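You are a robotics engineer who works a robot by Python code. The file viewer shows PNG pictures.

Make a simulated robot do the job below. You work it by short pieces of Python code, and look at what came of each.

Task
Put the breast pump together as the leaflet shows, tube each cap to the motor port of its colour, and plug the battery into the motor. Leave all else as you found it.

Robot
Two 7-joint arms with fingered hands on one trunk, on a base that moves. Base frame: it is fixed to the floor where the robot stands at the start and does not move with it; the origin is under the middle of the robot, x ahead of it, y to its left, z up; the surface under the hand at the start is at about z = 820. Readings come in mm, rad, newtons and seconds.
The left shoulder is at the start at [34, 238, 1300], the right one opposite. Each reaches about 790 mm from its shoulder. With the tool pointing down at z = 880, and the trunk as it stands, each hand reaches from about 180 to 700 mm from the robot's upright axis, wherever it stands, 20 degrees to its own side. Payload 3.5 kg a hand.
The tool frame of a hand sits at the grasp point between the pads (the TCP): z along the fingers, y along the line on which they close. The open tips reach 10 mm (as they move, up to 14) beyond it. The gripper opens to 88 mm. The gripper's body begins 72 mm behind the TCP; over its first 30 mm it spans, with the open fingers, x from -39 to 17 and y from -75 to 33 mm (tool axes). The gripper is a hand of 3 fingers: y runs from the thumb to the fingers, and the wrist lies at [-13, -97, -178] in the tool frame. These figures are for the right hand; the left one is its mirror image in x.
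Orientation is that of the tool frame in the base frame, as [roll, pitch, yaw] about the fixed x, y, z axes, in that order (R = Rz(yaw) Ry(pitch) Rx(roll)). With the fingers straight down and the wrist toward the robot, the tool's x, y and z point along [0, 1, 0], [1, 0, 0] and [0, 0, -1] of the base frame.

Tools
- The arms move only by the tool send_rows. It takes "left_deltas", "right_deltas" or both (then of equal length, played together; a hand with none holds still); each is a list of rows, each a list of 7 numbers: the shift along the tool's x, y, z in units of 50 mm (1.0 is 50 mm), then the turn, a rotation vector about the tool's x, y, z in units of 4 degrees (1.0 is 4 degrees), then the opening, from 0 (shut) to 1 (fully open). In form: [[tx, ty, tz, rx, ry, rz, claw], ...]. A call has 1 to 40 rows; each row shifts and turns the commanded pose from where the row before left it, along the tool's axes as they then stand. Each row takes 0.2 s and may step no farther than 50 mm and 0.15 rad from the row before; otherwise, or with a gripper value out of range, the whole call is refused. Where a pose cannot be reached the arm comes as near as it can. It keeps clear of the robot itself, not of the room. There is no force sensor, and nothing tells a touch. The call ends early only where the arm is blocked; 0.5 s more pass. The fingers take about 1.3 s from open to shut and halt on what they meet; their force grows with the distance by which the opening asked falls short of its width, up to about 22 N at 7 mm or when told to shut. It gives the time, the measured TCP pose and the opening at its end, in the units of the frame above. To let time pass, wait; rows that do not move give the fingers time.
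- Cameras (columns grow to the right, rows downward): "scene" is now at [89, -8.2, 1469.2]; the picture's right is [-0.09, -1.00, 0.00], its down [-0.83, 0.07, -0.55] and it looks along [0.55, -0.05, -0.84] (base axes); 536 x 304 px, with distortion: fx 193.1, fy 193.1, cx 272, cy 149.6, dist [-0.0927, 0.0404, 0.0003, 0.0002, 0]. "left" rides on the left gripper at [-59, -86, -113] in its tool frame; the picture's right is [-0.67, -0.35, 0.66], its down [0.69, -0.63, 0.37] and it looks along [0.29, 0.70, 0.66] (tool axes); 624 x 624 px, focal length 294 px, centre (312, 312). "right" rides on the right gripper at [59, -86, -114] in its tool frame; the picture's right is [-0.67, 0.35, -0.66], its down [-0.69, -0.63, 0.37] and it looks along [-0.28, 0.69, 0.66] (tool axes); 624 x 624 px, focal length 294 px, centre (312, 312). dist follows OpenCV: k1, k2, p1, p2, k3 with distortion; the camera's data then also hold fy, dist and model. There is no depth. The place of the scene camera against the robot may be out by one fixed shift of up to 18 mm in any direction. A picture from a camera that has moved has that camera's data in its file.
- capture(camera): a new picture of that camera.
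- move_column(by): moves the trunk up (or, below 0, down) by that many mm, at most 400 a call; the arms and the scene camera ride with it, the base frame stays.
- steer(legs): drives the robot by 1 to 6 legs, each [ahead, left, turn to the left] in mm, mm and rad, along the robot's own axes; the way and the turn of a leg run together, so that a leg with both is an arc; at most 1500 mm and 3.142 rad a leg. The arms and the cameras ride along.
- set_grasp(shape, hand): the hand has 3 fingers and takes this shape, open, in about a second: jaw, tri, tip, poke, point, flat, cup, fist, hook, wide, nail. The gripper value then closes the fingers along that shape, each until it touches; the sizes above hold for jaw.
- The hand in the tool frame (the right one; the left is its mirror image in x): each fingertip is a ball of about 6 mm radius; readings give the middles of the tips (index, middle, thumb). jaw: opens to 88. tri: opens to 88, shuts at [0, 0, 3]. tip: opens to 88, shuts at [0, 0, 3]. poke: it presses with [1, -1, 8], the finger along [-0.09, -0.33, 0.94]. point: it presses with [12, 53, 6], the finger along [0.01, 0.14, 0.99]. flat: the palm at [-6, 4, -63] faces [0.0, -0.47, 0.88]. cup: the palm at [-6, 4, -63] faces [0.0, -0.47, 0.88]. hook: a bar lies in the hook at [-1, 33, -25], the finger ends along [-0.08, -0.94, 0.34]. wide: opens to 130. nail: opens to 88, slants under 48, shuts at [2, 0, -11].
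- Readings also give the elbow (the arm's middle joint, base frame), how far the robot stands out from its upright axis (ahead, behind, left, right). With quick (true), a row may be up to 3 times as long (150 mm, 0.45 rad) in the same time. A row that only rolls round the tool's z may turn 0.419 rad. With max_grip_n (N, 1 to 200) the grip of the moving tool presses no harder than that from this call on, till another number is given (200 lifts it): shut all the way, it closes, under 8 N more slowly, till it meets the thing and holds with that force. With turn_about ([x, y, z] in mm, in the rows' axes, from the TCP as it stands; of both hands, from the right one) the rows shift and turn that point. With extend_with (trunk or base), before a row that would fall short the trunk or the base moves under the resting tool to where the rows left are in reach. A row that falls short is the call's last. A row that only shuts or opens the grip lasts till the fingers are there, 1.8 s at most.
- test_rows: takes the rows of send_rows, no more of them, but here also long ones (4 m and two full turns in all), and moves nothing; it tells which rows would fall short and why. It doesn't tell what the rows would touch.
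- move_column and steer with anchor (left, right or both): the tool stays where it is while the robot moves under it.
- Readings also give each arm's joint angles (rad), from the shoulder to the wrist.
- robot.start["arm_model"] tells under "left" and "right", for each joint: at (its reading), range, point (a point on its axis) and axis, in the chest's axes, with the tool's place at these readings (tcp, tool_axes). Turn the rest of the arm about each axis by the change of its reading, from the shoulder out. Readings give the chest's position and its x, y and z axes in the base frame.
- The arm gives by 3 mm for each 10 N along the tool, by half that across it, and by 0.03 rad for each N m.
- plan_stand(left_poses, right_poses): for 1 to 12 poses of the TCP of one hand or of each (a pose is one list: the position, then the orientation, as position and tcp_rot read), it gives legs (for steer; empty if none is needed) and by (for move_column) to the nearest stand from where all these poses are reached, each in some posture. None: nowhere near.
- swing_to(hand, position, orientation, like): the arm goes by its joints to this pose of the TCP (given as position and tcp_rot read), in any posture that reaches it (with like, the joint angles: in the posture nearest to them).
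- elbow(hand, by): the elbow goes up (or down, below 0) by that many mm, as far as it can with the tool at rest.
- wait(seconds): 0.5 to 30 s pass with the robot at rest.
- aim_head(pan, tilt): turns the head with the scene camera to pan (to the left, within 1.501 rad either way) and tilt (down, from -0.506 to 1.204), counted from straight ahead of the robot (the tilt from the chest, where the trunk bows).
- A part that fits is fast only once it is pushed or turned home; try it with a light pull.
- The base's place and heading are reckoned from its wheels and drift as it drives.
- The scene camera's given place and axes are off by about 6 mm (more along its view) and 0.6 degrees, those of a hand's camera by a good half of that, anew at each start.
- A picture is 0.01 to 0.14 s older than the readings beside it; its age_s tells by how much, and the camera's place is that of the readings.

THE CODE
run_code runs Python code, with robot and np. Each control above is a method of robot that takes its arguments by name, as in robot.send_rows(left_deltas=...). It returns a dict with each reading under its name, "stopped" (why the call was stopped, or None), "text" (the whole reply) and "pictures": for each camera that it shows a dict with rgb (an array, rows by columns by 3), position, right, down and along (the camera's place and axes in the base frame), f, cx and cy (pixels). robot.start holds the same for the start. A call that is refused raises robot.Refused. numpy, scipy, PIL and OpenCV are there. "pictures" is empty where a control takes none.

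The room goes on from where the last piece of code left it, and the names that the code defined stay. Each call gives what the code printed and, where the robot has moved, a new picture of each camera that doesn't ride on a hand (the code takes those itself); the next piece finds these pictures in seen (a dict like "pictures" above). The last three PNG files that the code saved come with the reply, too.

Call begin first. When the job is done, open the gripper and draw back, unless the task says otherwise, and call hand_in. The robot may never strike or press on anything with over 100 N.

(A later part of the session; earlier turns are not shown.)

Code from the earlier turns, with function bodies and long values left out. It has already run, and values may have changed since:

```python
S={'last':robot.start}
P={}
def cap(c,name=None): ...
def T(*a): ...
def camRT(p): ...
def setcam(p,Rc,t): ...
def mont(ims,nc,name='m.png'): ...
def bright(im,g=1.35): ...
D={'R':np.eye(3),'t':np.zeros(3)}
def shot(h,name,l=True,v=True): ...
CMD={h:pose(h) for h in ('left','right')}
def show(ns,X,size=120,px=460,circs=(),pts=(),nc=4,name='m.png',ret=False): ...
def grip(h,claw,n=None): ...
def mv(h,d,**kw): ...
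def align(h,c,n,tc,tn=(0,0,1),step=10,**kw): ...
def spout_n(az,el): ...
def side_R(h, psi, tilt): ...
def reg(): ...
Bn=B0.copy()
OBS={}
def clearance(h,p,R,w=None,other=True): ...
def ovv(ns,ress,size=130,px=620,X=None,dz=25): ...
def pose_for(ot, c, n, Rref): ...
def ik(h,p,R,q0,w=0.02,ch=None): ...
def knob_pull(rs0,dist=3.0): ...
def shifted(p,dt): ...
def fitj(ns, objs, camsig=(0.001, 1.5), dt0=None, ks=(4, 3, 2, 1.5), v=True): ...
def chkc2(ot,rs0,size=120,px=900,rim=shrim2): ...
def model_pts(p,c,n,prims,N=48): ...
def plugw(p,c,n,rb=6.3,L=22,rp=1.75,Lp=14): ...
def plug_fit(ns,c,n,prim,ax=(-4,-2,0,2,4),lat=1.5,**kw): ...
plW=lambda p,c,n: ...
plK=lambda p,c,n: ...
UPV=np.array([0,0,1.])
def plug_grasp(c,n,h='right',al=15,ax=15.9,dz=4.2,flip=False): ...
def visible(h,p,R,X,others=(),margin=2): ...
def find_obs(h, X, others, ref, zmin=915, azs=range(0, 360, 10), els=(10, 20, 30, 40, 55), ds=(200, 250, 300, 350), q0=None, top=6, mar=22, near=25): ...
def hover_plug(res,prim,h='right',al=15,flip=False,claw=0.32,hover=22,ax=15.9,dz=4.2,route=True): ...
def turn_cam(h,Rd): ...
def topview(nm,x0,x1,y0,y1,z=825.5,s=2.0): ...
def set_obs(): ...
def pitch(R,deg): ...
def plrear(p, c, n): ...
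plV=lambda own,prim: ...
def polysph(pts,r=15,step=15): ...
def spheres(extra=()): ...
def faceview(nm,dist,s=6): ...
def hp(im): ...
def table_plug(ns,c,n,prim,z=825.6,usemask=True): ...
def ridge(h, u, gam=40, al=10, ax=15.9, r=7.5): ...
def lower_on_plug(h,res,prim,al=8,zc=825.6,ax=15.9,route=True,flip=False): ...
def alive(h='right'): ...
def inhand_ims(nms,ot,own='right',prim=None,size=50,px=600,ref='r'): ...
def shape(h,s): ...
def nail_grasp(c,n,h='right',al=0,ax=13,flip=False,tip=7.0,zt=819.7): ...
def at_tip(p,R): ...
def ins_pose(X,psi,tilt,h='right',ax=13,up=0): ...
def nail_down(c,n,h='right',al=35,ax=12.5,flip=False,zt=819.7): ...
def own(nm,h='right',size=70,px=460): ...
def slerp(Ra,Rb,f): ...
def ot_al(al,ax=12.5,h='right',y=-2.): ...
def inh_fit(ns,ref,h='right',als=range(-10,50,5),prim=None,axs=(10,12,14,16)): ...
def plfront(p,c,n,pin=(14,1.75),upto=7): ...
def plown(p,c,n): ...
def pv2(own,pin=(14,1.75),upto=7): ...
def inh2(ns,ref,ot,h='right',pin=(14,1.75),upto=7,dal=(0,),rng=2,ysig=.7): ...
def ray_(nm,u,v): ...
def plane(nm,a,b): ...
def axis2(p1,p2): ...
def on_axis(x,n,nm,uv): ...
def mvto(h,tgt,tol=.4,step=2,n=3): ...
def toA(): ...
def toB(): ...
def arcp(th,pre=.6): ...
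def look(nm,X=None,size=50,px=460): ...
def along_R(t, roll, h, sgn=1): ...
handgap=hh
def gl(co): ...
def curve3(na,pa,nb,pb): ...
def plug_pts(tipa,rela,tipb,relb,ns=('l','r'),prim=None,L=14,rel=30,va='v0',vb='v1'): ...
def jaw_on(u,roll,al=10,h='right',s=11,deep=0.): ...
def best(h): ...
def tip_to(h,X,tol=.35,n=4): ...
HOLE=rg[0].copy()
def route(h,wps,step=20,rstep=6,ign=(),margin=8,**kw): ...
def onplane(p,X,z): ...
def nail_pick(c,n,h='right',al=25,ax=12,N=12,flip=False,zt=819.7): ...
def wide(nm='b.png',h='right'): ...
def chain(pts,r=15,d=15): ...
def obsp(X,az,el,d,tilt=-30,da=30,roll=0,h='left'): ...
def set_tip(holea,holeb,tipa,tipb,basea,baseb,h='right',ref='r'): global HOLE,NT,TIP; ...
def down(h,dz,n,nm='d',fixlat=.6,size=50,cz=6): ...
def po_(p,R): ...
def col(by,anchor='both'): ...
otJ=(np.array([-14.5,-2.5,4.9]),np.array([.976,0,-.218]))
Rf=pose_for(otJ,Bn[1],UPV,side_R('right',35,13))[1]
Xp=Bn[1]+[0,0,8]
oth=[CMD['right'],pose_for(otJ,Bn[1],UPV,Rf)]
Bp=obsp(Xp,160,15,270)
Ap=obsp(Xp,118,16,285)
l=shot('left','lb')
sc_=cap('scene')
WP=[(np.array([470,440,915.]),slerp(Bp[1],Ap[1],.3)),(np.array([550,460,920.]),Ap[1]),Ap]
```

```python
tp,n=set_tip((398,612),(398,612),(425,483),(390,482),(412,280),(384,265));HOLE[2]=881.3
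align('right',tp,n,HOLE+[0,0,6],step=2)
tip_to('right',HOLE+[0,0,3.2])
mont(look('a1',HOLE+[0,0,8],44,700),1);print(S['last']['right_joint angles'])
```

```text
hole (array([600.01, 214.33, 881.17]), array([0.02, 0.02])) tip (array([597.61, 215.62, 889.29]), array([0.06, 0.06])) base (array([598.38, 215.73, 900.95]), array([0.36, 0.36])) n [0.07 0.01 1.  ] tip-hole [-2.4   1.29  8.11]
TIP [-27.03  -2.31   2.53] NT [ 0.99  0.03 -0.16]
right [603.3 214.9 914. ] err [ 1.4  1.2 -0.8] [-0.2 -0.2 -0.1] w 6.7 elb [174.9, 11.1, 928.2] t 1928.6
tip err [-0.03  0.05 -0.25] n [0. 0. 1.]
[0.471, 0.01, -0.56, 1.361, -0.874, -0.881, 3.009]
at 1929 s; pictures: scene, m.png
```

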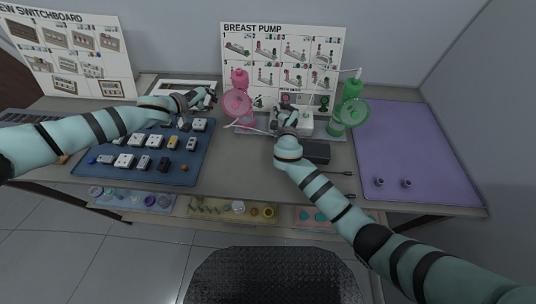

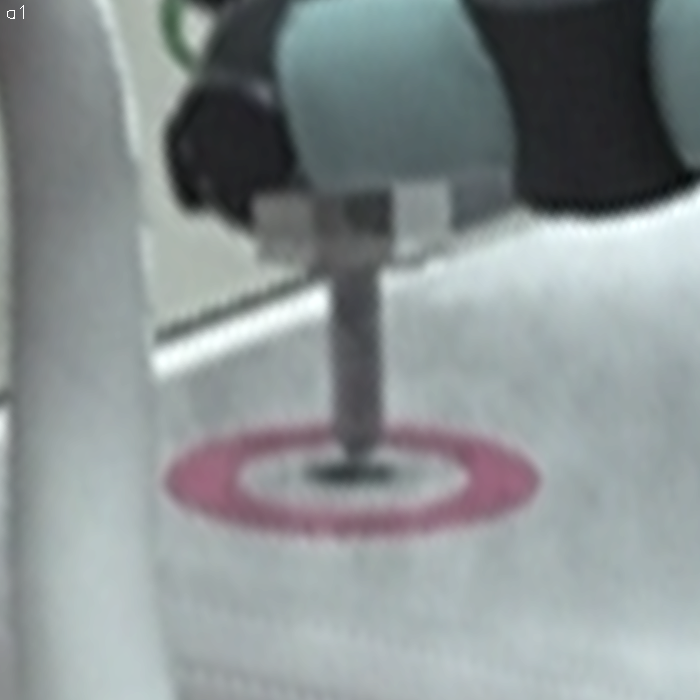

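```python
ims=down('right',2.5,4,size=44,cz=10)
grip('right',0,20)
ims+=down('right',1.6,4,size=44,cz=10);mont(ims,4)
```

```text
tipc-hole [-1.1 -1.1  1.5] lag [-0.7 -0.6  0.1] [[5.5, 1.8, 1.6], [-9.5, 1.4, 1.3], [-0.3, -4.8, 0.1]]
tipc-hole [ 0.2 -0.7 -1.3] lag [ 0.1 -0.8 -0.2] [[4.2, 0.0, 3.4], [-7.9, -1.4, 2.9], [-0.2, -4.8, 2.6]]
tipc-hole [ 0.1 -0.2 -4.7] lag [ 0.1 -0.8 -1.1] [[4.2, 0.0, 3.4], [-7.9, -1.4, 2.9], [-0.2, -4.8, 2.6]]
tipc-hole [ 0.5 -0.8 -5.9] lag [ 0.6 -1.5  0.2] [[4.2, 0.0, 3.4], [-7.9, -1.4, 2.9], [-0.2, -4.8, 2.6]]
grip right 0.1 [[5.9, -1.0, 1.9], [-9.2, -5.2, 1.9], [0.2, -1.9, 3.0]] None
tipc-hole [ 0.3  0.6 -8.3] lag [ 0.5 -0.4 -0.6] [[5.9, -1.0, 1.9], [-9.2, -5.2, 1.9], [0.2, -1.9, 3.0]]
tipc-hole [ -0.8   0.6 -10.2] lag [-0.5 -0.  -0.9] [[5.9, -1.0, 1.9], [-9.2, -5.2, 1.9], [0.2, -1.9, 3.0]]
tipc-hole [ -0.2   0.5 -12.4] lag [-0.3  0.2 -1.5] [[5.8, 0.0, 2.8], [-7.5, -5.0, 1.9], [0.8, -1.7, 3.5]]
tipc-hole [ -0.4   0.3 -13.6] lag [-0.5  0.3 -1.1] [[6.6, -1.1, 3.6], [-8.2, -5.4, 0.3], [0.9, -0.7, 3.5]]
at 1939 s; pictures: scene, m.png
```

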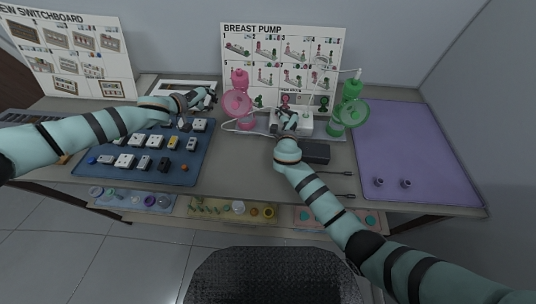

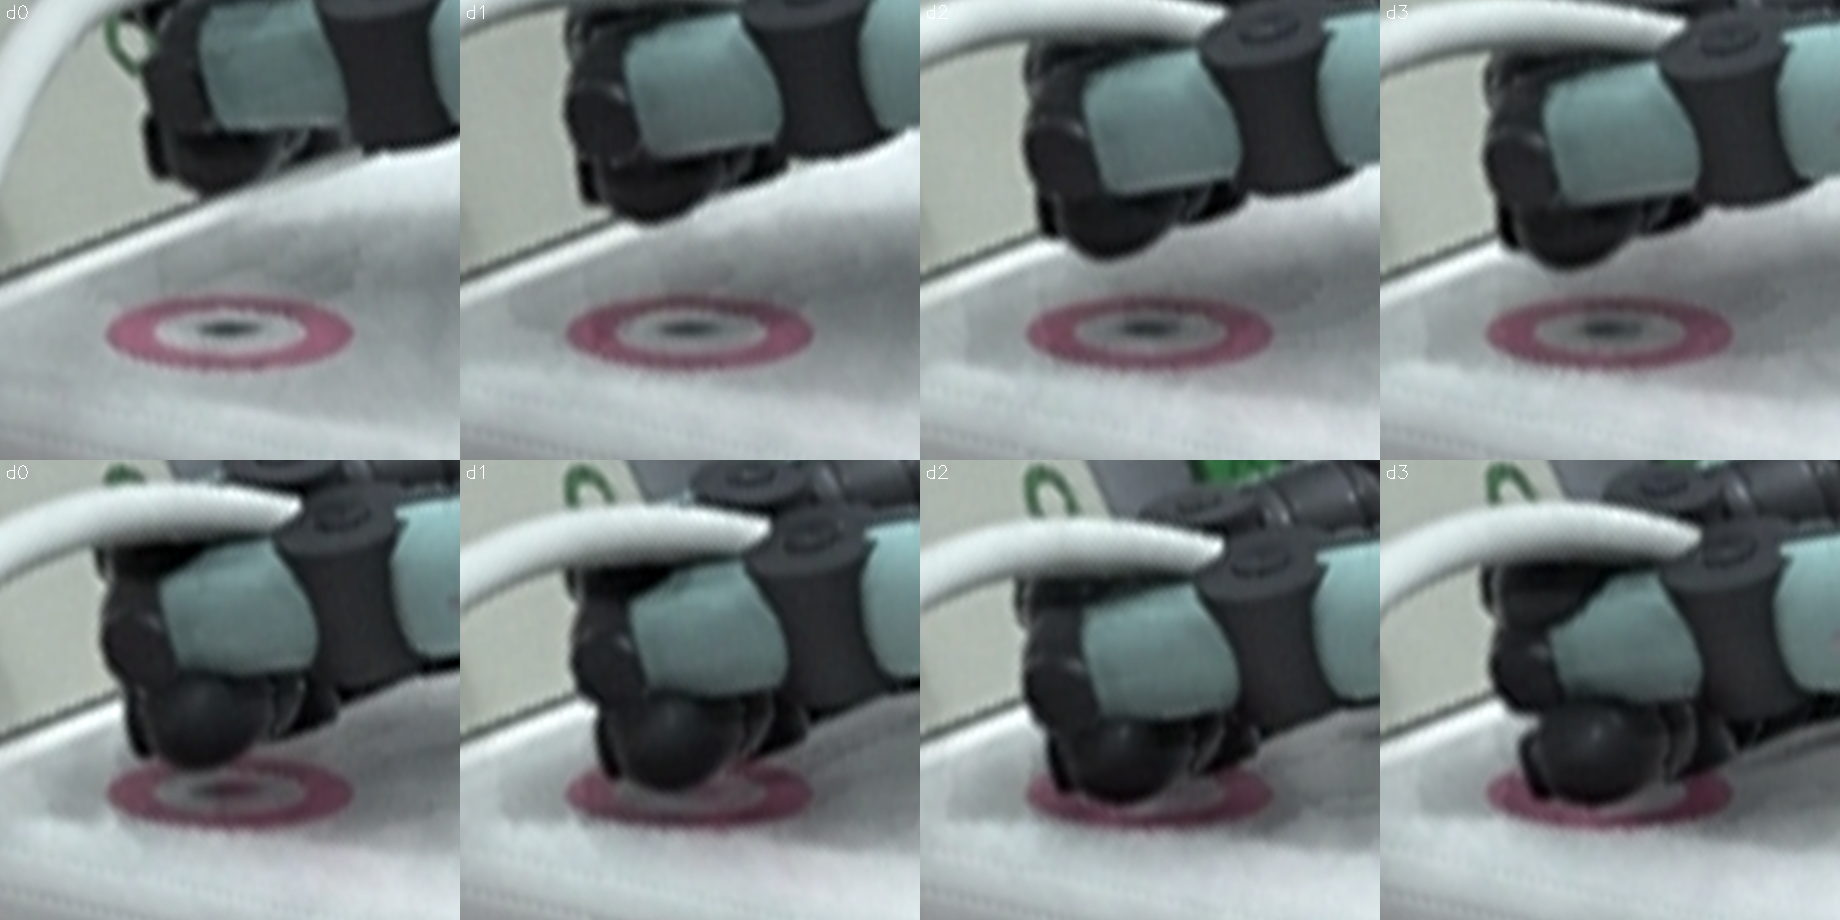

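```python
l=shot('left','l');r=shot('right','r')
mont([bright(l['rgb'],1.3),bright(r['rgb'],1.3)],2,'a.png');show(['l','r'],[575,205,895],size=130,px=800,nc=2)
```

```text
loc 76 dt [-0.25 -1.15  0.17] dr [ 0.07 -0.01  0.01] rms 0.025
loc 119 dt [ 0.44 -0.34  0.04] dr [0.09 0.07 0.18] rms 0.027
at 1939 s; pictures: a.png, m.png
```

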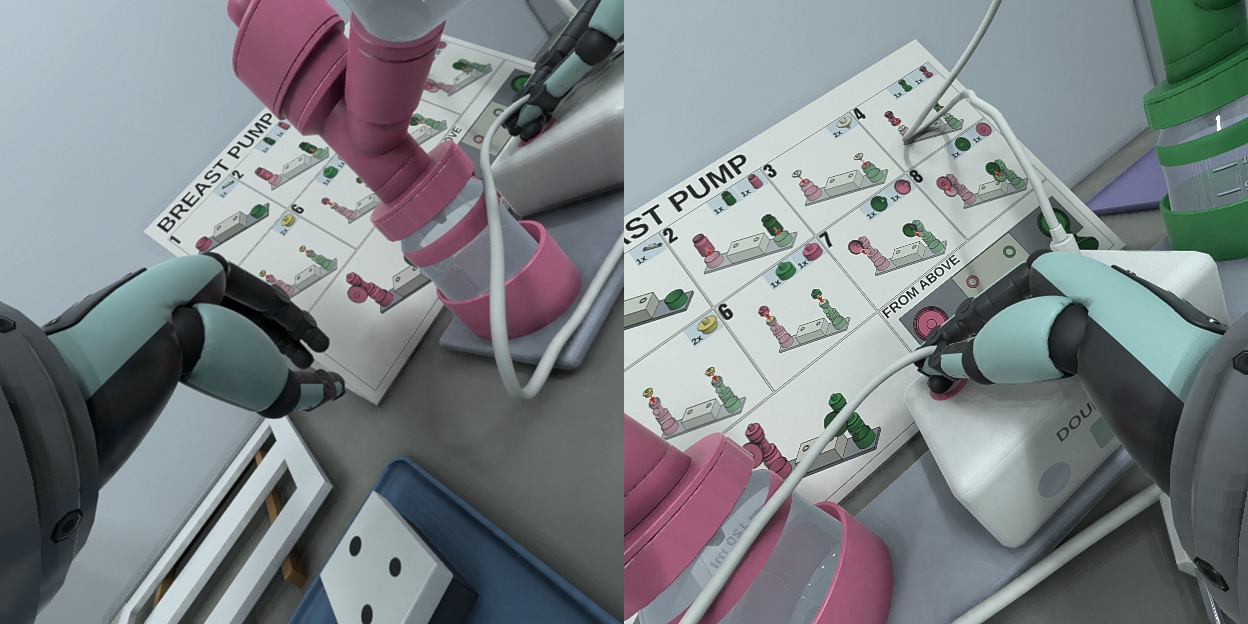

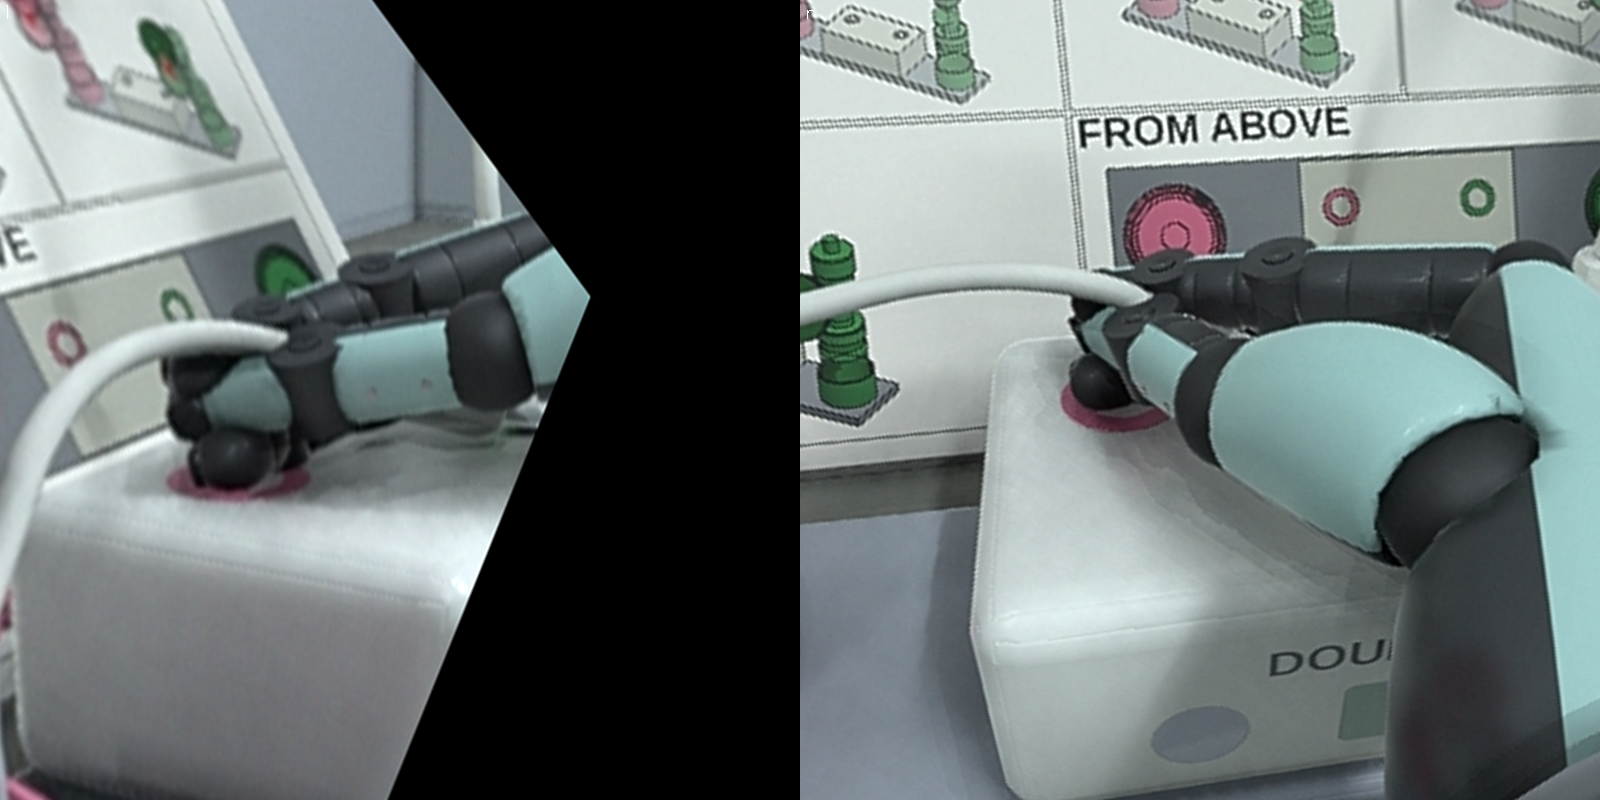

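```python
grip('right',0,8)
mv('right',[0,0,15],step=3,q=True);mv('right',[-5,0,20],step=4,q=True)
l=shot('left','l');r=shot('right','r');show(['l','r'],[578,205,915],size=130,px=800,nc=2)
```

```text
grip right 0.1 [[7.2, 2.2, 3.1], [-7.9, -6.0, 0.8], [1.3, 0.2, 3.6]] None
loc 74 dt [-0.3  -1.26  0.18] dr [ 0.06 -0.02  0.02] rms 0.026
loc 114 dt [-1.08  0.49 -1.1 ] dr [0.09 0.11 0.08] rms 0.025
at 1944 s; pictures: scene, m.png
```

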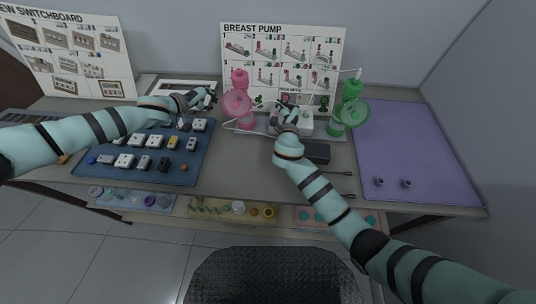

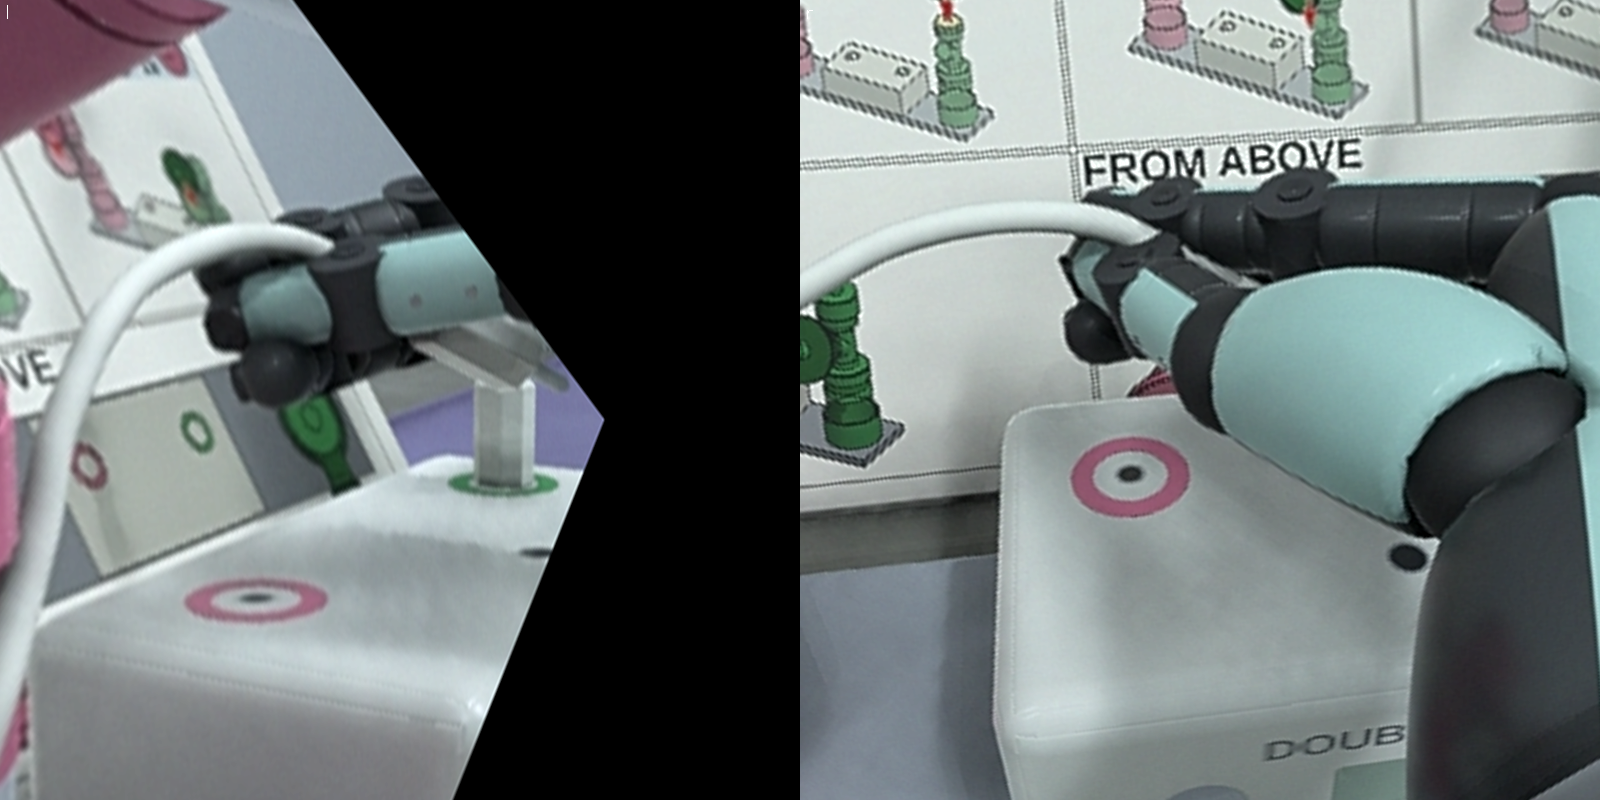

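```python
route('left',[WP[1],(np.array([480,480,950.]),Bp[1])],step=20)
R=CMD['right'][1]
route('right',[(np.array([540,200,950.]),R),(np.array([470,185,955.]),side_R('right',55,12))],step=6,rstep=2,ign=('tp','tg'))
l=shot('left','l');r=shot('right','r');mont([bright(l['rgb'],1.3),bright(r['rgb'],1.3)],2,'a.png')
```

```text
3 rows: every row is in reach
left [479.  479.9 950.9] [0.325, 0.885, -0.562, 2.274, 0.29, -1.552, 1.639] [128.3, 687.2, 1010.4] 12.5
2 rows: every row is in reach
right [470.5 183.2 954.2] [0.173, 0.375, -0.635, 2.072, -0.272, -0.82, 2.471] [93.9, -100.8, 917.8] 0.1
loc 25 dt [-1.3   0.51 -0.04] dr [0.04 0.   0.01] rms 0.05
loc 131 dt [-1.03 -0.74 -0.05] dr [0.03 0.05 0.02] rms 0.028
at 1953 s; pictures: scene, a.png
```

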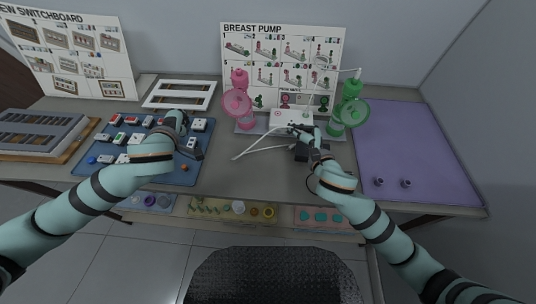

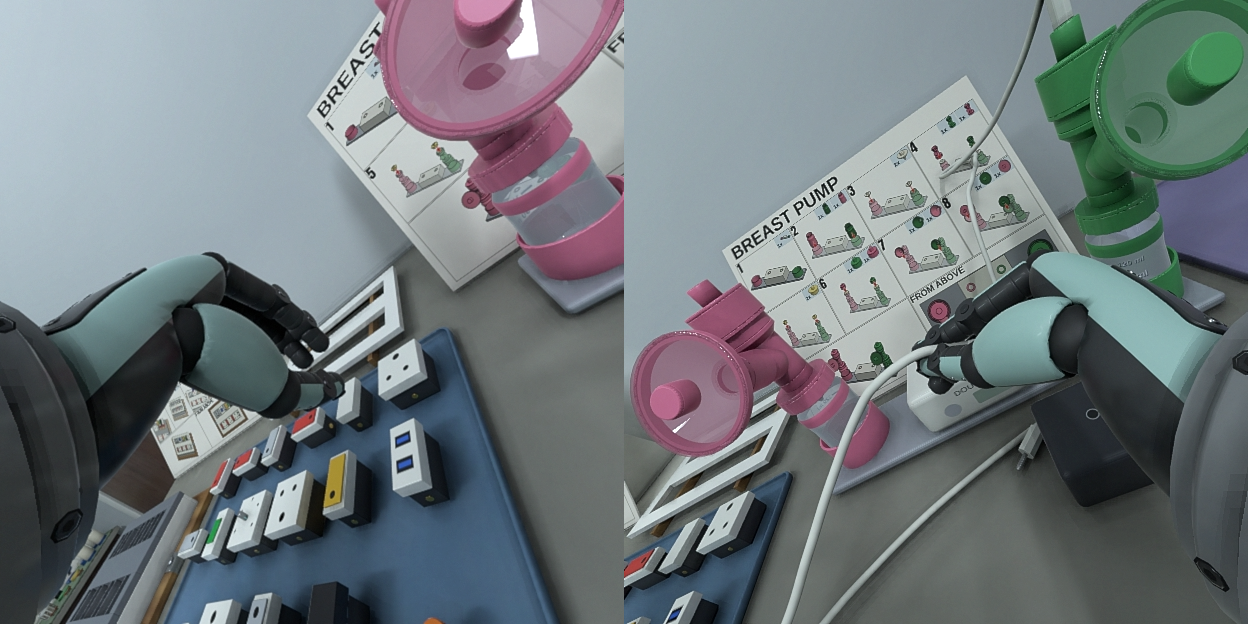

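```python
RG=along_R([-.05,.88,-.47],45,'left')
route('left',[(np.array([430,400,970.]),slerp(CMD['left'][1],RG,.5)),(np.array([405,290,985.]),RG)],step=20,claw=.4,ign=('tp',))
l=shot('left','l');r=shot('right','r');mont([bright(l['rgb'],1.3),bright(r['rgb'],1.3)],2,'a.png')
```

```text
2 rows: every row is in reach
left [404.3 289.6 985.4] [0.236, 0.393, -0.932, 2.339, -0.419, -1.564, 1.967] [100.9, 558.3, 919.3] 33.8
loc 108 dt [-1.76 -0.27  0.11] dr [ 0.1  -0.03 -0.06] rms 0.052
loc 131 dt [-0.98 -0.71 -0.09] dr [0.03 0.04 0.01] rms 0.025
at 1957 s; pictures: scene, a.png
```

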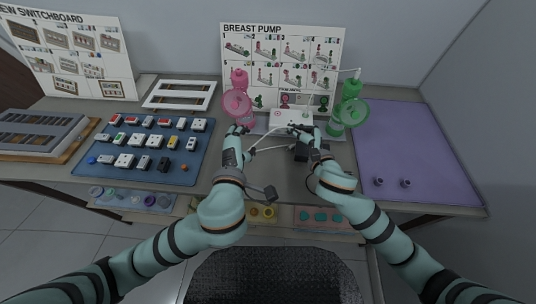

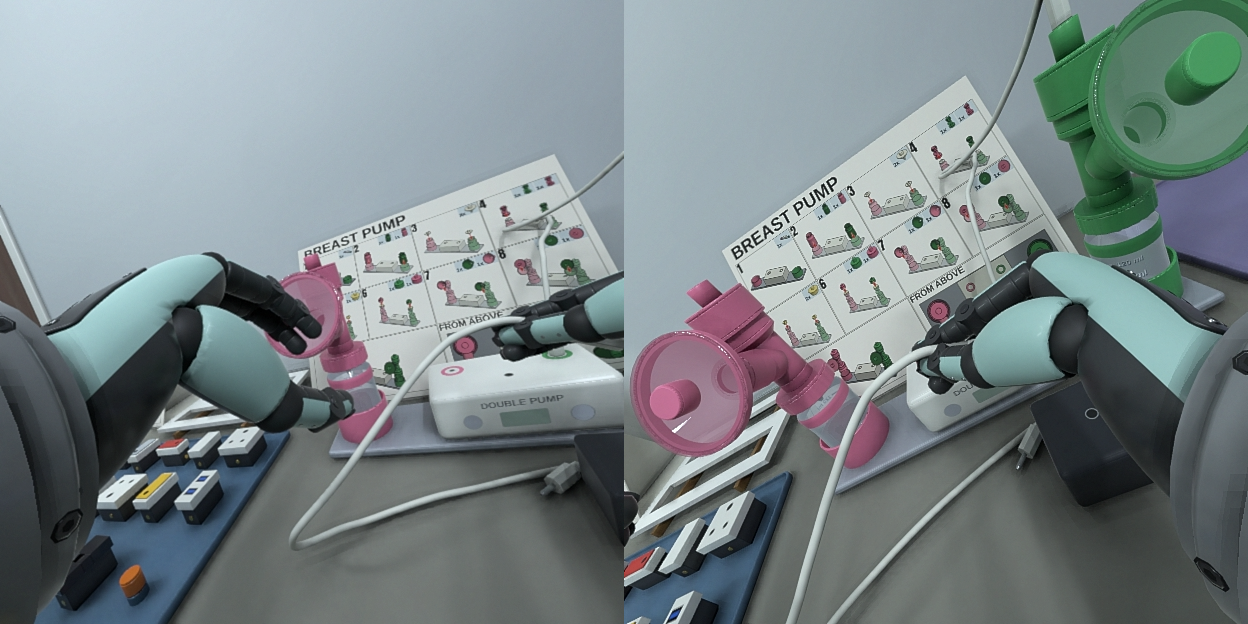

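```python
cv_=curve3('l',[(505,320),(480,325),(455,338),(430,360),(405,391),(380,424),(350,466)],'r',[(308,349),(285,359),(262,376),(243,398),(225,435),(210,470),(195,525),(180,580)])
for i in (2,3):
  G=cv_[i];tt=cv_[i+1]-cv_[i-1];tt/=np.linalg.norm(tt)
  for roll in (20,35,50):
    RG=along_R(tt,roll,'left');c=clearance('left',G,RG,34);q,e=ik('left',G,RG,S['last']['left_joint angles']);print(i,roll,np.round(tt,2),{k:round(v) for k,v in c.items() if v<60},round(e,2),np.round(q,1))
```

```text
[387.5 204.2 990.5] 0.02 227
[414.8 208.1 982.3] 0.01 165
[459.3 215.8 963.8] 0.0 115
[458.6 233.8 953.1] 0.0 152
[443.  253.4 942.6] 0.03 212
[438.3 274.  925.7] 0.01 246
[437.6 303.  900. ] 1.06 279
2 20 [ 0.75  0.44 -0.5 ] {'p': 10, 'other': 2} 0.0 [ 0.6  0.2 -0.3  1.7  1.6 -1.5  0.3]
2 35 [ 0.75  0.44 -0.5 ] {'p': 17, 'other': 8} 0.0 [ 1.1  0.9 -1.3  1.8 -0.3  0.   2.1]
2 50 [ 0.75  0.44 -0.5 ] {'p': 32, 'other': 14} 0.0 [ 0.7  0.8 -1.   1.8 -0.5  0.   1.9]
3 20 [-0.35  0.82 -0.46] {'p': 37, 'other': -23} 0.0 [ 0.4 -0.  -0.7  2.  -0.1 -1.8  1.9]
3 35 [-0.35  0.82 -0.46] {'p': 45, 'other': -30} 0.0 [ 0.3 -0.  -0.8  1.9 -0.5 -1.8  2. ]
3 50 [-0.35  0.82 -0.46] {'p': 51, 'other': -35} 0.0 [ 0.4 -0.  -0.9  1.7 -0.7 -1.8  2.3]
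at 1957 s; pictures: none, as the robot has not moved
```

```python
P['l1']=P['l']
route('left',[(np.array([385,300,920.]),CMD['left'][1])],step=15,ign=('tp',))
l=shot('left','l2');mont([bright(P['l1']['rgb'],1.3),bright(l['rgb'],1.3)],2,'a.png')
```

```text
1 rows: every row is in reach
left [382.6 299.1 921.7] [0.148, 0.49, -1.035, 2.227, -0.621, -1.466, 2.182] [68.9, 588.2, 926.1] 33.8
loc 83 dt [-1.7  -0.41  0.11] dr [ 0.1  -0.05 -0.05] rms 0.038
at 1958 s; pictures: scene, a.png
```

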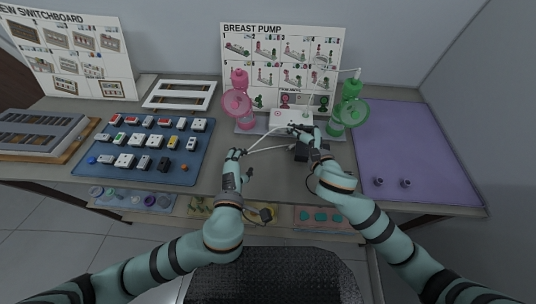

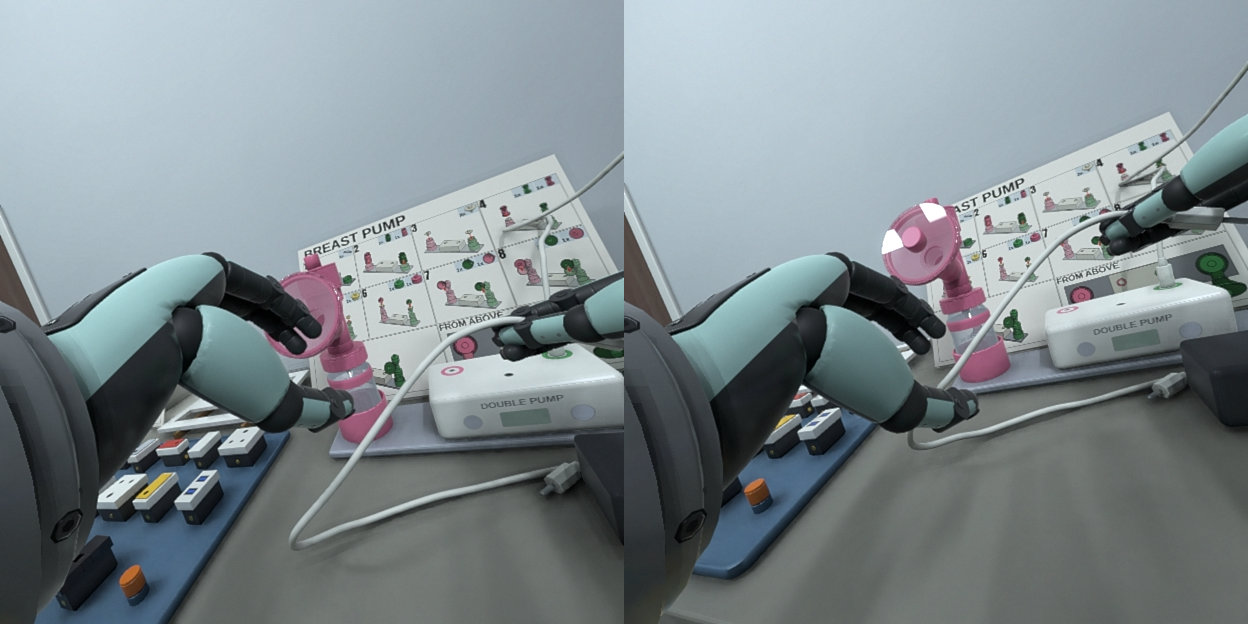

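```python
cv_=curve3('l1',[(505,320),(480,325),(455,338),(430,360),(405,391),(380,424),(350,466)],'l2',[(500,213),(480,217),(455,227),(432,244),(405,275),(378,309),(350,345),(318,388)])
for i in (2,3,4):
  G=cv_[i];tt=cv_[i+1]-cv_[i-1];tt/=np.linalg.norm(tt)
  for roll in (0,20,40):
    RG=along_R(tt,roll,'left');c=clearance('left',G,RG,34);q,e=ik('left',G,RG,S['last']['left_joint angles']);print(i,roll,np.round(tt,2),{k:round(v) for k,v in c.items() if v<60},round(e,2),np.round(q,1))
```

```text
[466.3 184.9 965.8] 0.0 25
[467.9 198.7 965.7] 0.01 65
[466.2 215.2 961.5] 0.07 105
[464.4 233.9 950.9] 0.08 142
[453.4 254.4 937.5] 0.07 177
[442.3 274.8 923.3] 0.11 212
[428.3 299.1 905.8] 0.05 252
2 0 [-0.09  0.92 -0.39] {'p': 39, 'other': 16} 0.0 [ 0.7  0.2 -0.6  2.   0.8 -2.   1.8]
2 20 [-0.09  0.92 -0.39] {'p': 50, 'other': -15} 0.0 [ 0.5  0.2 -0.7  2.   0.2 -1.8  1.8]
2 40 [-0.09  0.92 -0.39] {'p': 56, 'other': -22} 0.0 [ 0.4  0.2 -0.9  2.  -0.3 -1.6  1.9]
3 0 [-0.27  0.82 -0.5 ] {'p': 19, 'other': 26} 0.0 [ 0.5  0.1 -0.6  2.   0.6 -1.9  1.9]
3 20 [-0.27  0.82 -0.5 ] {'p': 33, 'other': -12} 0.0 [ 0.4  0.1 -0.7  2.   0.  -1.7  1.9]
3 40 [-0.27  0.82 -0.5 ] {'p': 42, 'other': -19} 0.0 [ 0.3  0.  -0.9  1.9 -0.5 -1.6  2.1]
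4 0 [-0.41  0.76 -0.51] {'p': 23, 'other': 32} 0.0 [ 0.4  0.  -0.5  2.1  0.4 -1.9  1.9]
4 20 [-0.41  0.76 -0.51] {'p': 31, 'other': -12} 0.0 [ 0.3 -0.  -0.7  2.  -0.2 -1.8  2. ]
4 40 [-0.41  0.76 -0.51] {'p': 43, 'other': -10} 0.0 [ 0.3 -0.  -0.9  1.8 -0.6 -1.7  2.2]
at 1958 s; pictures: none, as the robot has not moved
```

```python
G=cv_[2]*.65+cv_[3]*.35+[0,0,.4];tt=np.array([-.12,.88,-.46]);tt/=np.linalg.norm(tt);RG=along_R(tt,-3,'left');pg=G-RG@np.array([1,0,-.5])
route('left',[(np.array([400,300,990.]),slerp(CMD['left'][1],RG,.5)),(pg-RG[:,2]*45+[-10,10,0],RG),(pg-RG[:,2]*25,RG),(pg,RG)],step=10,rstep=5,ign=('tp',),margin=5);mvto('left',pg,tol=1)
l=shot('left','l');r=shot('right','r');show(['l','r'],G,size=110,px=700,nc=2)
```

```text
4 rows: every row is in reach
left [463.6 220.2 959.3] [0.621, 0.215, -0.552, 1.998, 0.867, -1.913, 1.775] [218.5, 497.9, 958.2] 33.8
at [ 0.2  0.1 -1.1]
loc 125 dt [-0.16 -0.02  0.03] dr [ 0.01 -0.06 -0.03] rms 0.023
loc 114 dt [-0.27 -0.77  0.49] dr [0.04 0.05 0.09] rms 0.025
at 1967 s; pictures: scene, m.png
```

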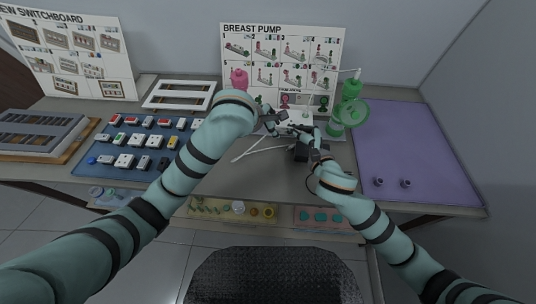

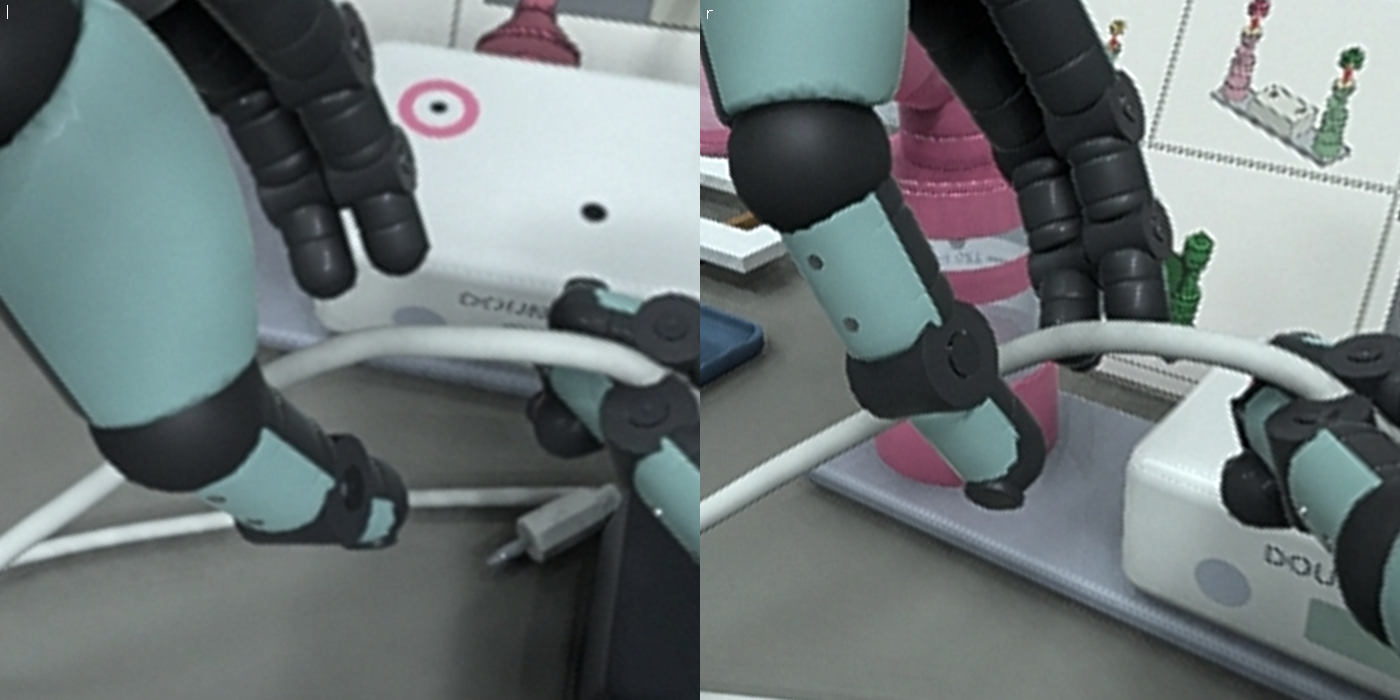

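```python
mv('left',-RG[:,2]*3.5,step=2,q=True)
grip('left',0,7);grip('left',0,7)
shot('left','l0',l=False);shot('right','r0',l=False);show(['l0','r0'],G,size=90,px=600,nc=2)
```

```text
grip left 0.0 [[-5.1, 2.7, 3.9], [9.5, 1.4, 3.7], [0.9, -10.5, 3.4]] None
grip left 0.0 [[-5.1, 2.7, 3.9], [9.5, 1.4, 3.7], [0.9, -10.5, 3.4]] None
at 1971 s; pictures: scene, m.png
```

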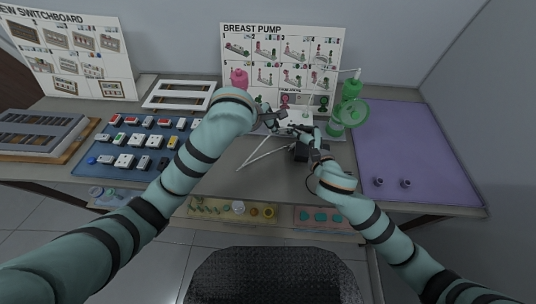

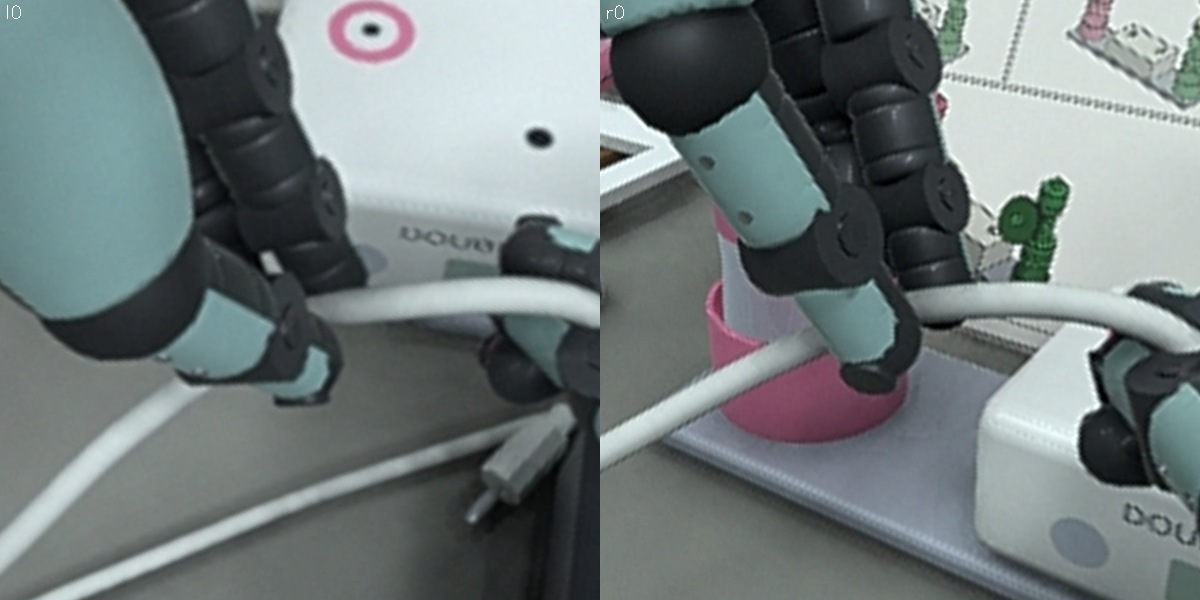

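```python
grip('right',.55,12)
R=CMD['right'][1];route('right',[(CMD['right'][0]+[-45,-70,0],R)],step=8,margin=0,ign=('tp',))
l=shot('left','l');r=shot('right','r');mont([bright(l['rgb'],1.3),bright(r['rgb'],1.3)],2,'a.png')
```

```text
grip right 48.9 [[4.8, 30.4, 3.5], [-9.1, 30.1, 2.6], [-0.2, -31.9, 3.0]] None
1 rows: every row is in reach
right [425.4 113.4 954.2] [-0.019, 0.586, -0.552, 2.251, -0.271, -0.717, 2.512] [35.8, -167.7, 942.3] 48.9
loc 125 dt [-0.88 -0.05  0.14] dr [-0.01 -0.06  0.  ] rms 0.024
loc 133 dt [-0.6  -1.16 -0.3 ] dr [-0.07  0.12  0.15] rms 0.034
at 1976 s; pictures: scene, a.png
```

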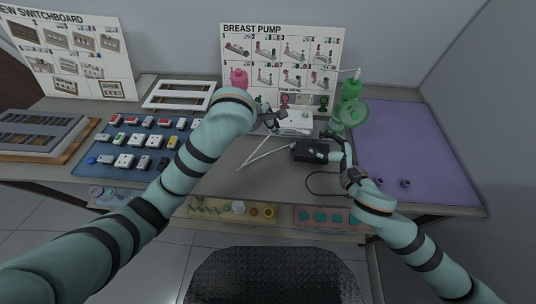

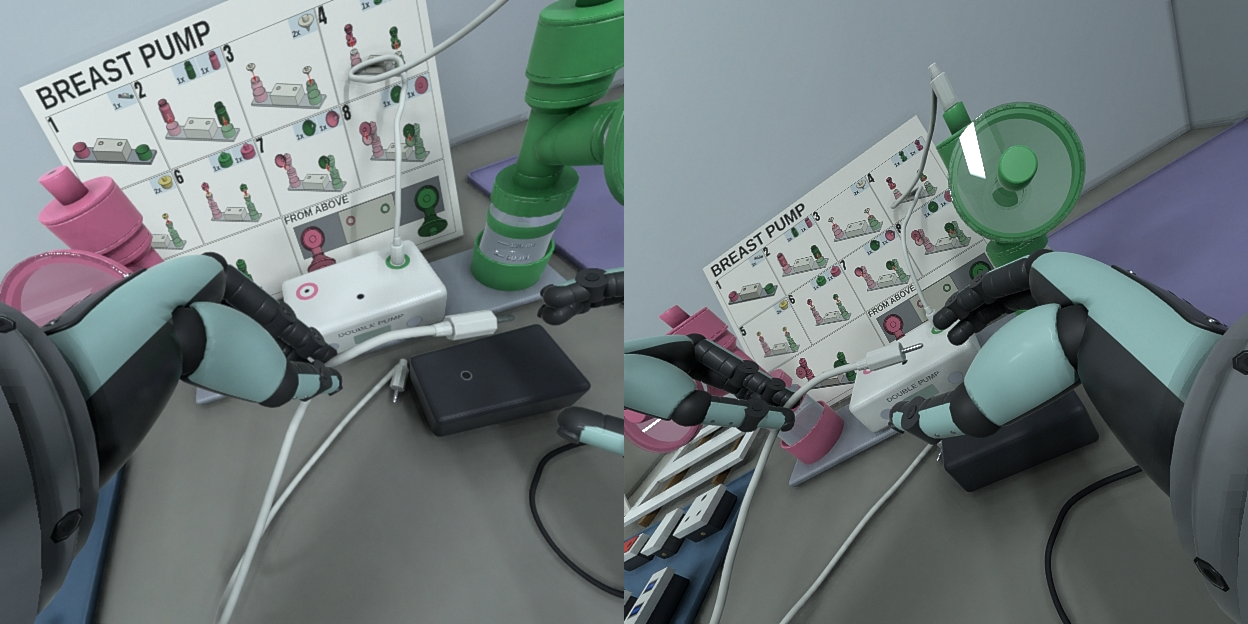

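```python
u=plug_pts((514,318),(436,330),(299,346),(245,364),va='l',vb='r')
mont(ovv(['l','r'],u,size=70,px=600,dz=8),2)
d=np.array([-10,45,10.]);pl,Rl=CMD['left']
for roll in (35,45,55,65):
    p,R=jaw_on((u[0]+d,u[1]),roll,al=10,s=12,deep=0);c=clearance('right',p,R,30,False);k=min(c,key=c.get);q,e=ik('right',p,R,S['last']['right_joint angles']);print(roll,k,round(c[k]),round(handgap(pl+d,Rl,5,p,R,30)),round(e,2),np.round(q,1))
print(clearance('left',pl+d,Rl,5,False))
```

```text
(array([454.44, 117.93, 949.17]), array([0.48, 0.48])) (array([463.15, 156.14, 953.27]), array([0.58, 0.58])) 39.40463706161347
fitv c [457.5 130.2 951.3] n [0.12 0.97 0.22] par [] med 0.29 116
35 batt 95 36 0.0 [ 0.4  0.1 -0.8  2.1 -0.3 -1.8  1.5]
45 batt 92 50 0.0 [ 0.3  0.1 -0.9  2.  -0.5 -1.7  1.6]
55 batt 90 57 0.0 [ 0.3  0.1 -0.9  1.9 -0.8 -1.6  1.7]
65 table 84 56 0.0 [ 0.3  0.1 -0.9  1.8 -1.  -1.6  1.9]
{'g': np.float64(198.85317985878945), 'p': np.float64(16.190575102814925), 'motor': np.float64(118.45983182471826), 'blue': np.float64(196.81230022572717), 'batt': np.float64(147.4893888156867), 'tg': np.float64(171.22556042080683), 'tp': np.float64(85.3627367699123), 'table': np.float64(134.57170245889768), 'wall': np.float64(647.7673422865827), 'leaf': np.float64(230.38235402595865), 'back': np.float64(367.55985721393233)}
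at 1976 s; pictures: m.png
```

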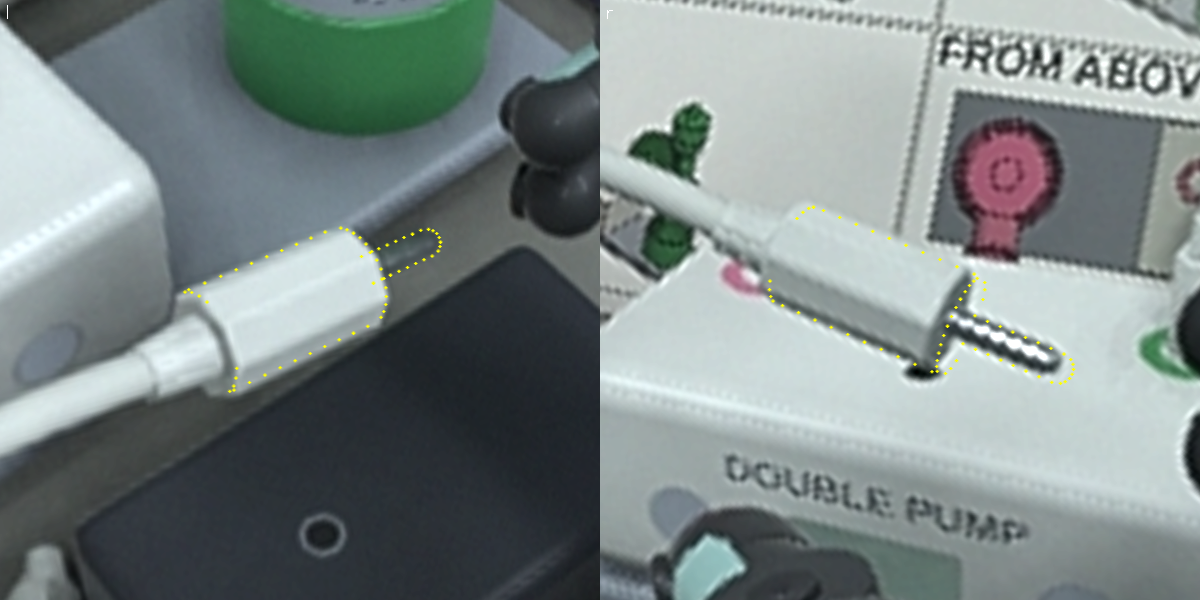

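```python
d=np.array([-25,40,10.]);route('left',[(pl+d,Rl)],step=10,ign=('tp',))
uu=(u[0]+d,u[1]);p,R=jaw_on(uu,55,al=10,s=12,deep=0)
route('right',[(np.array([385,110,975.]),slerp(CMD['right'][1],R,.5)),(p-R[:,2]*45,R)],step=12,rstep=5,claw=.33,ign=('tp',))
l=shot('left','l');r=shot('right','r');show(['l','r'],uu[0]+uu[1]*8,size=90,px=700,nc=2)
```

```text
1 rows: every row is in reach
left [439.7 262.5 970.9] [0.538, 0.286, -0.475, 2.166, 0.976, -2.018, 1.787] [196.9, 525.0, 949.8] 0.0
4 rows: every row is in reach
right [396.7 190.2 992.8] [0.246, 0.115, -1.044, 2.114, -0.763, -1.796, 1.744] [100.9, -15.5, 903.1] 29.8
loc 123 dt [-0.7   0.14 -0.12] dr [ 0.02 -0.   -0.03] rms 0.026
loc 55 dt [-0.75 -0.27  0.35] dr [ 0.06 -0.   -0.02] rms 0.031
at 1981 s; pictures: scene, m.png
```

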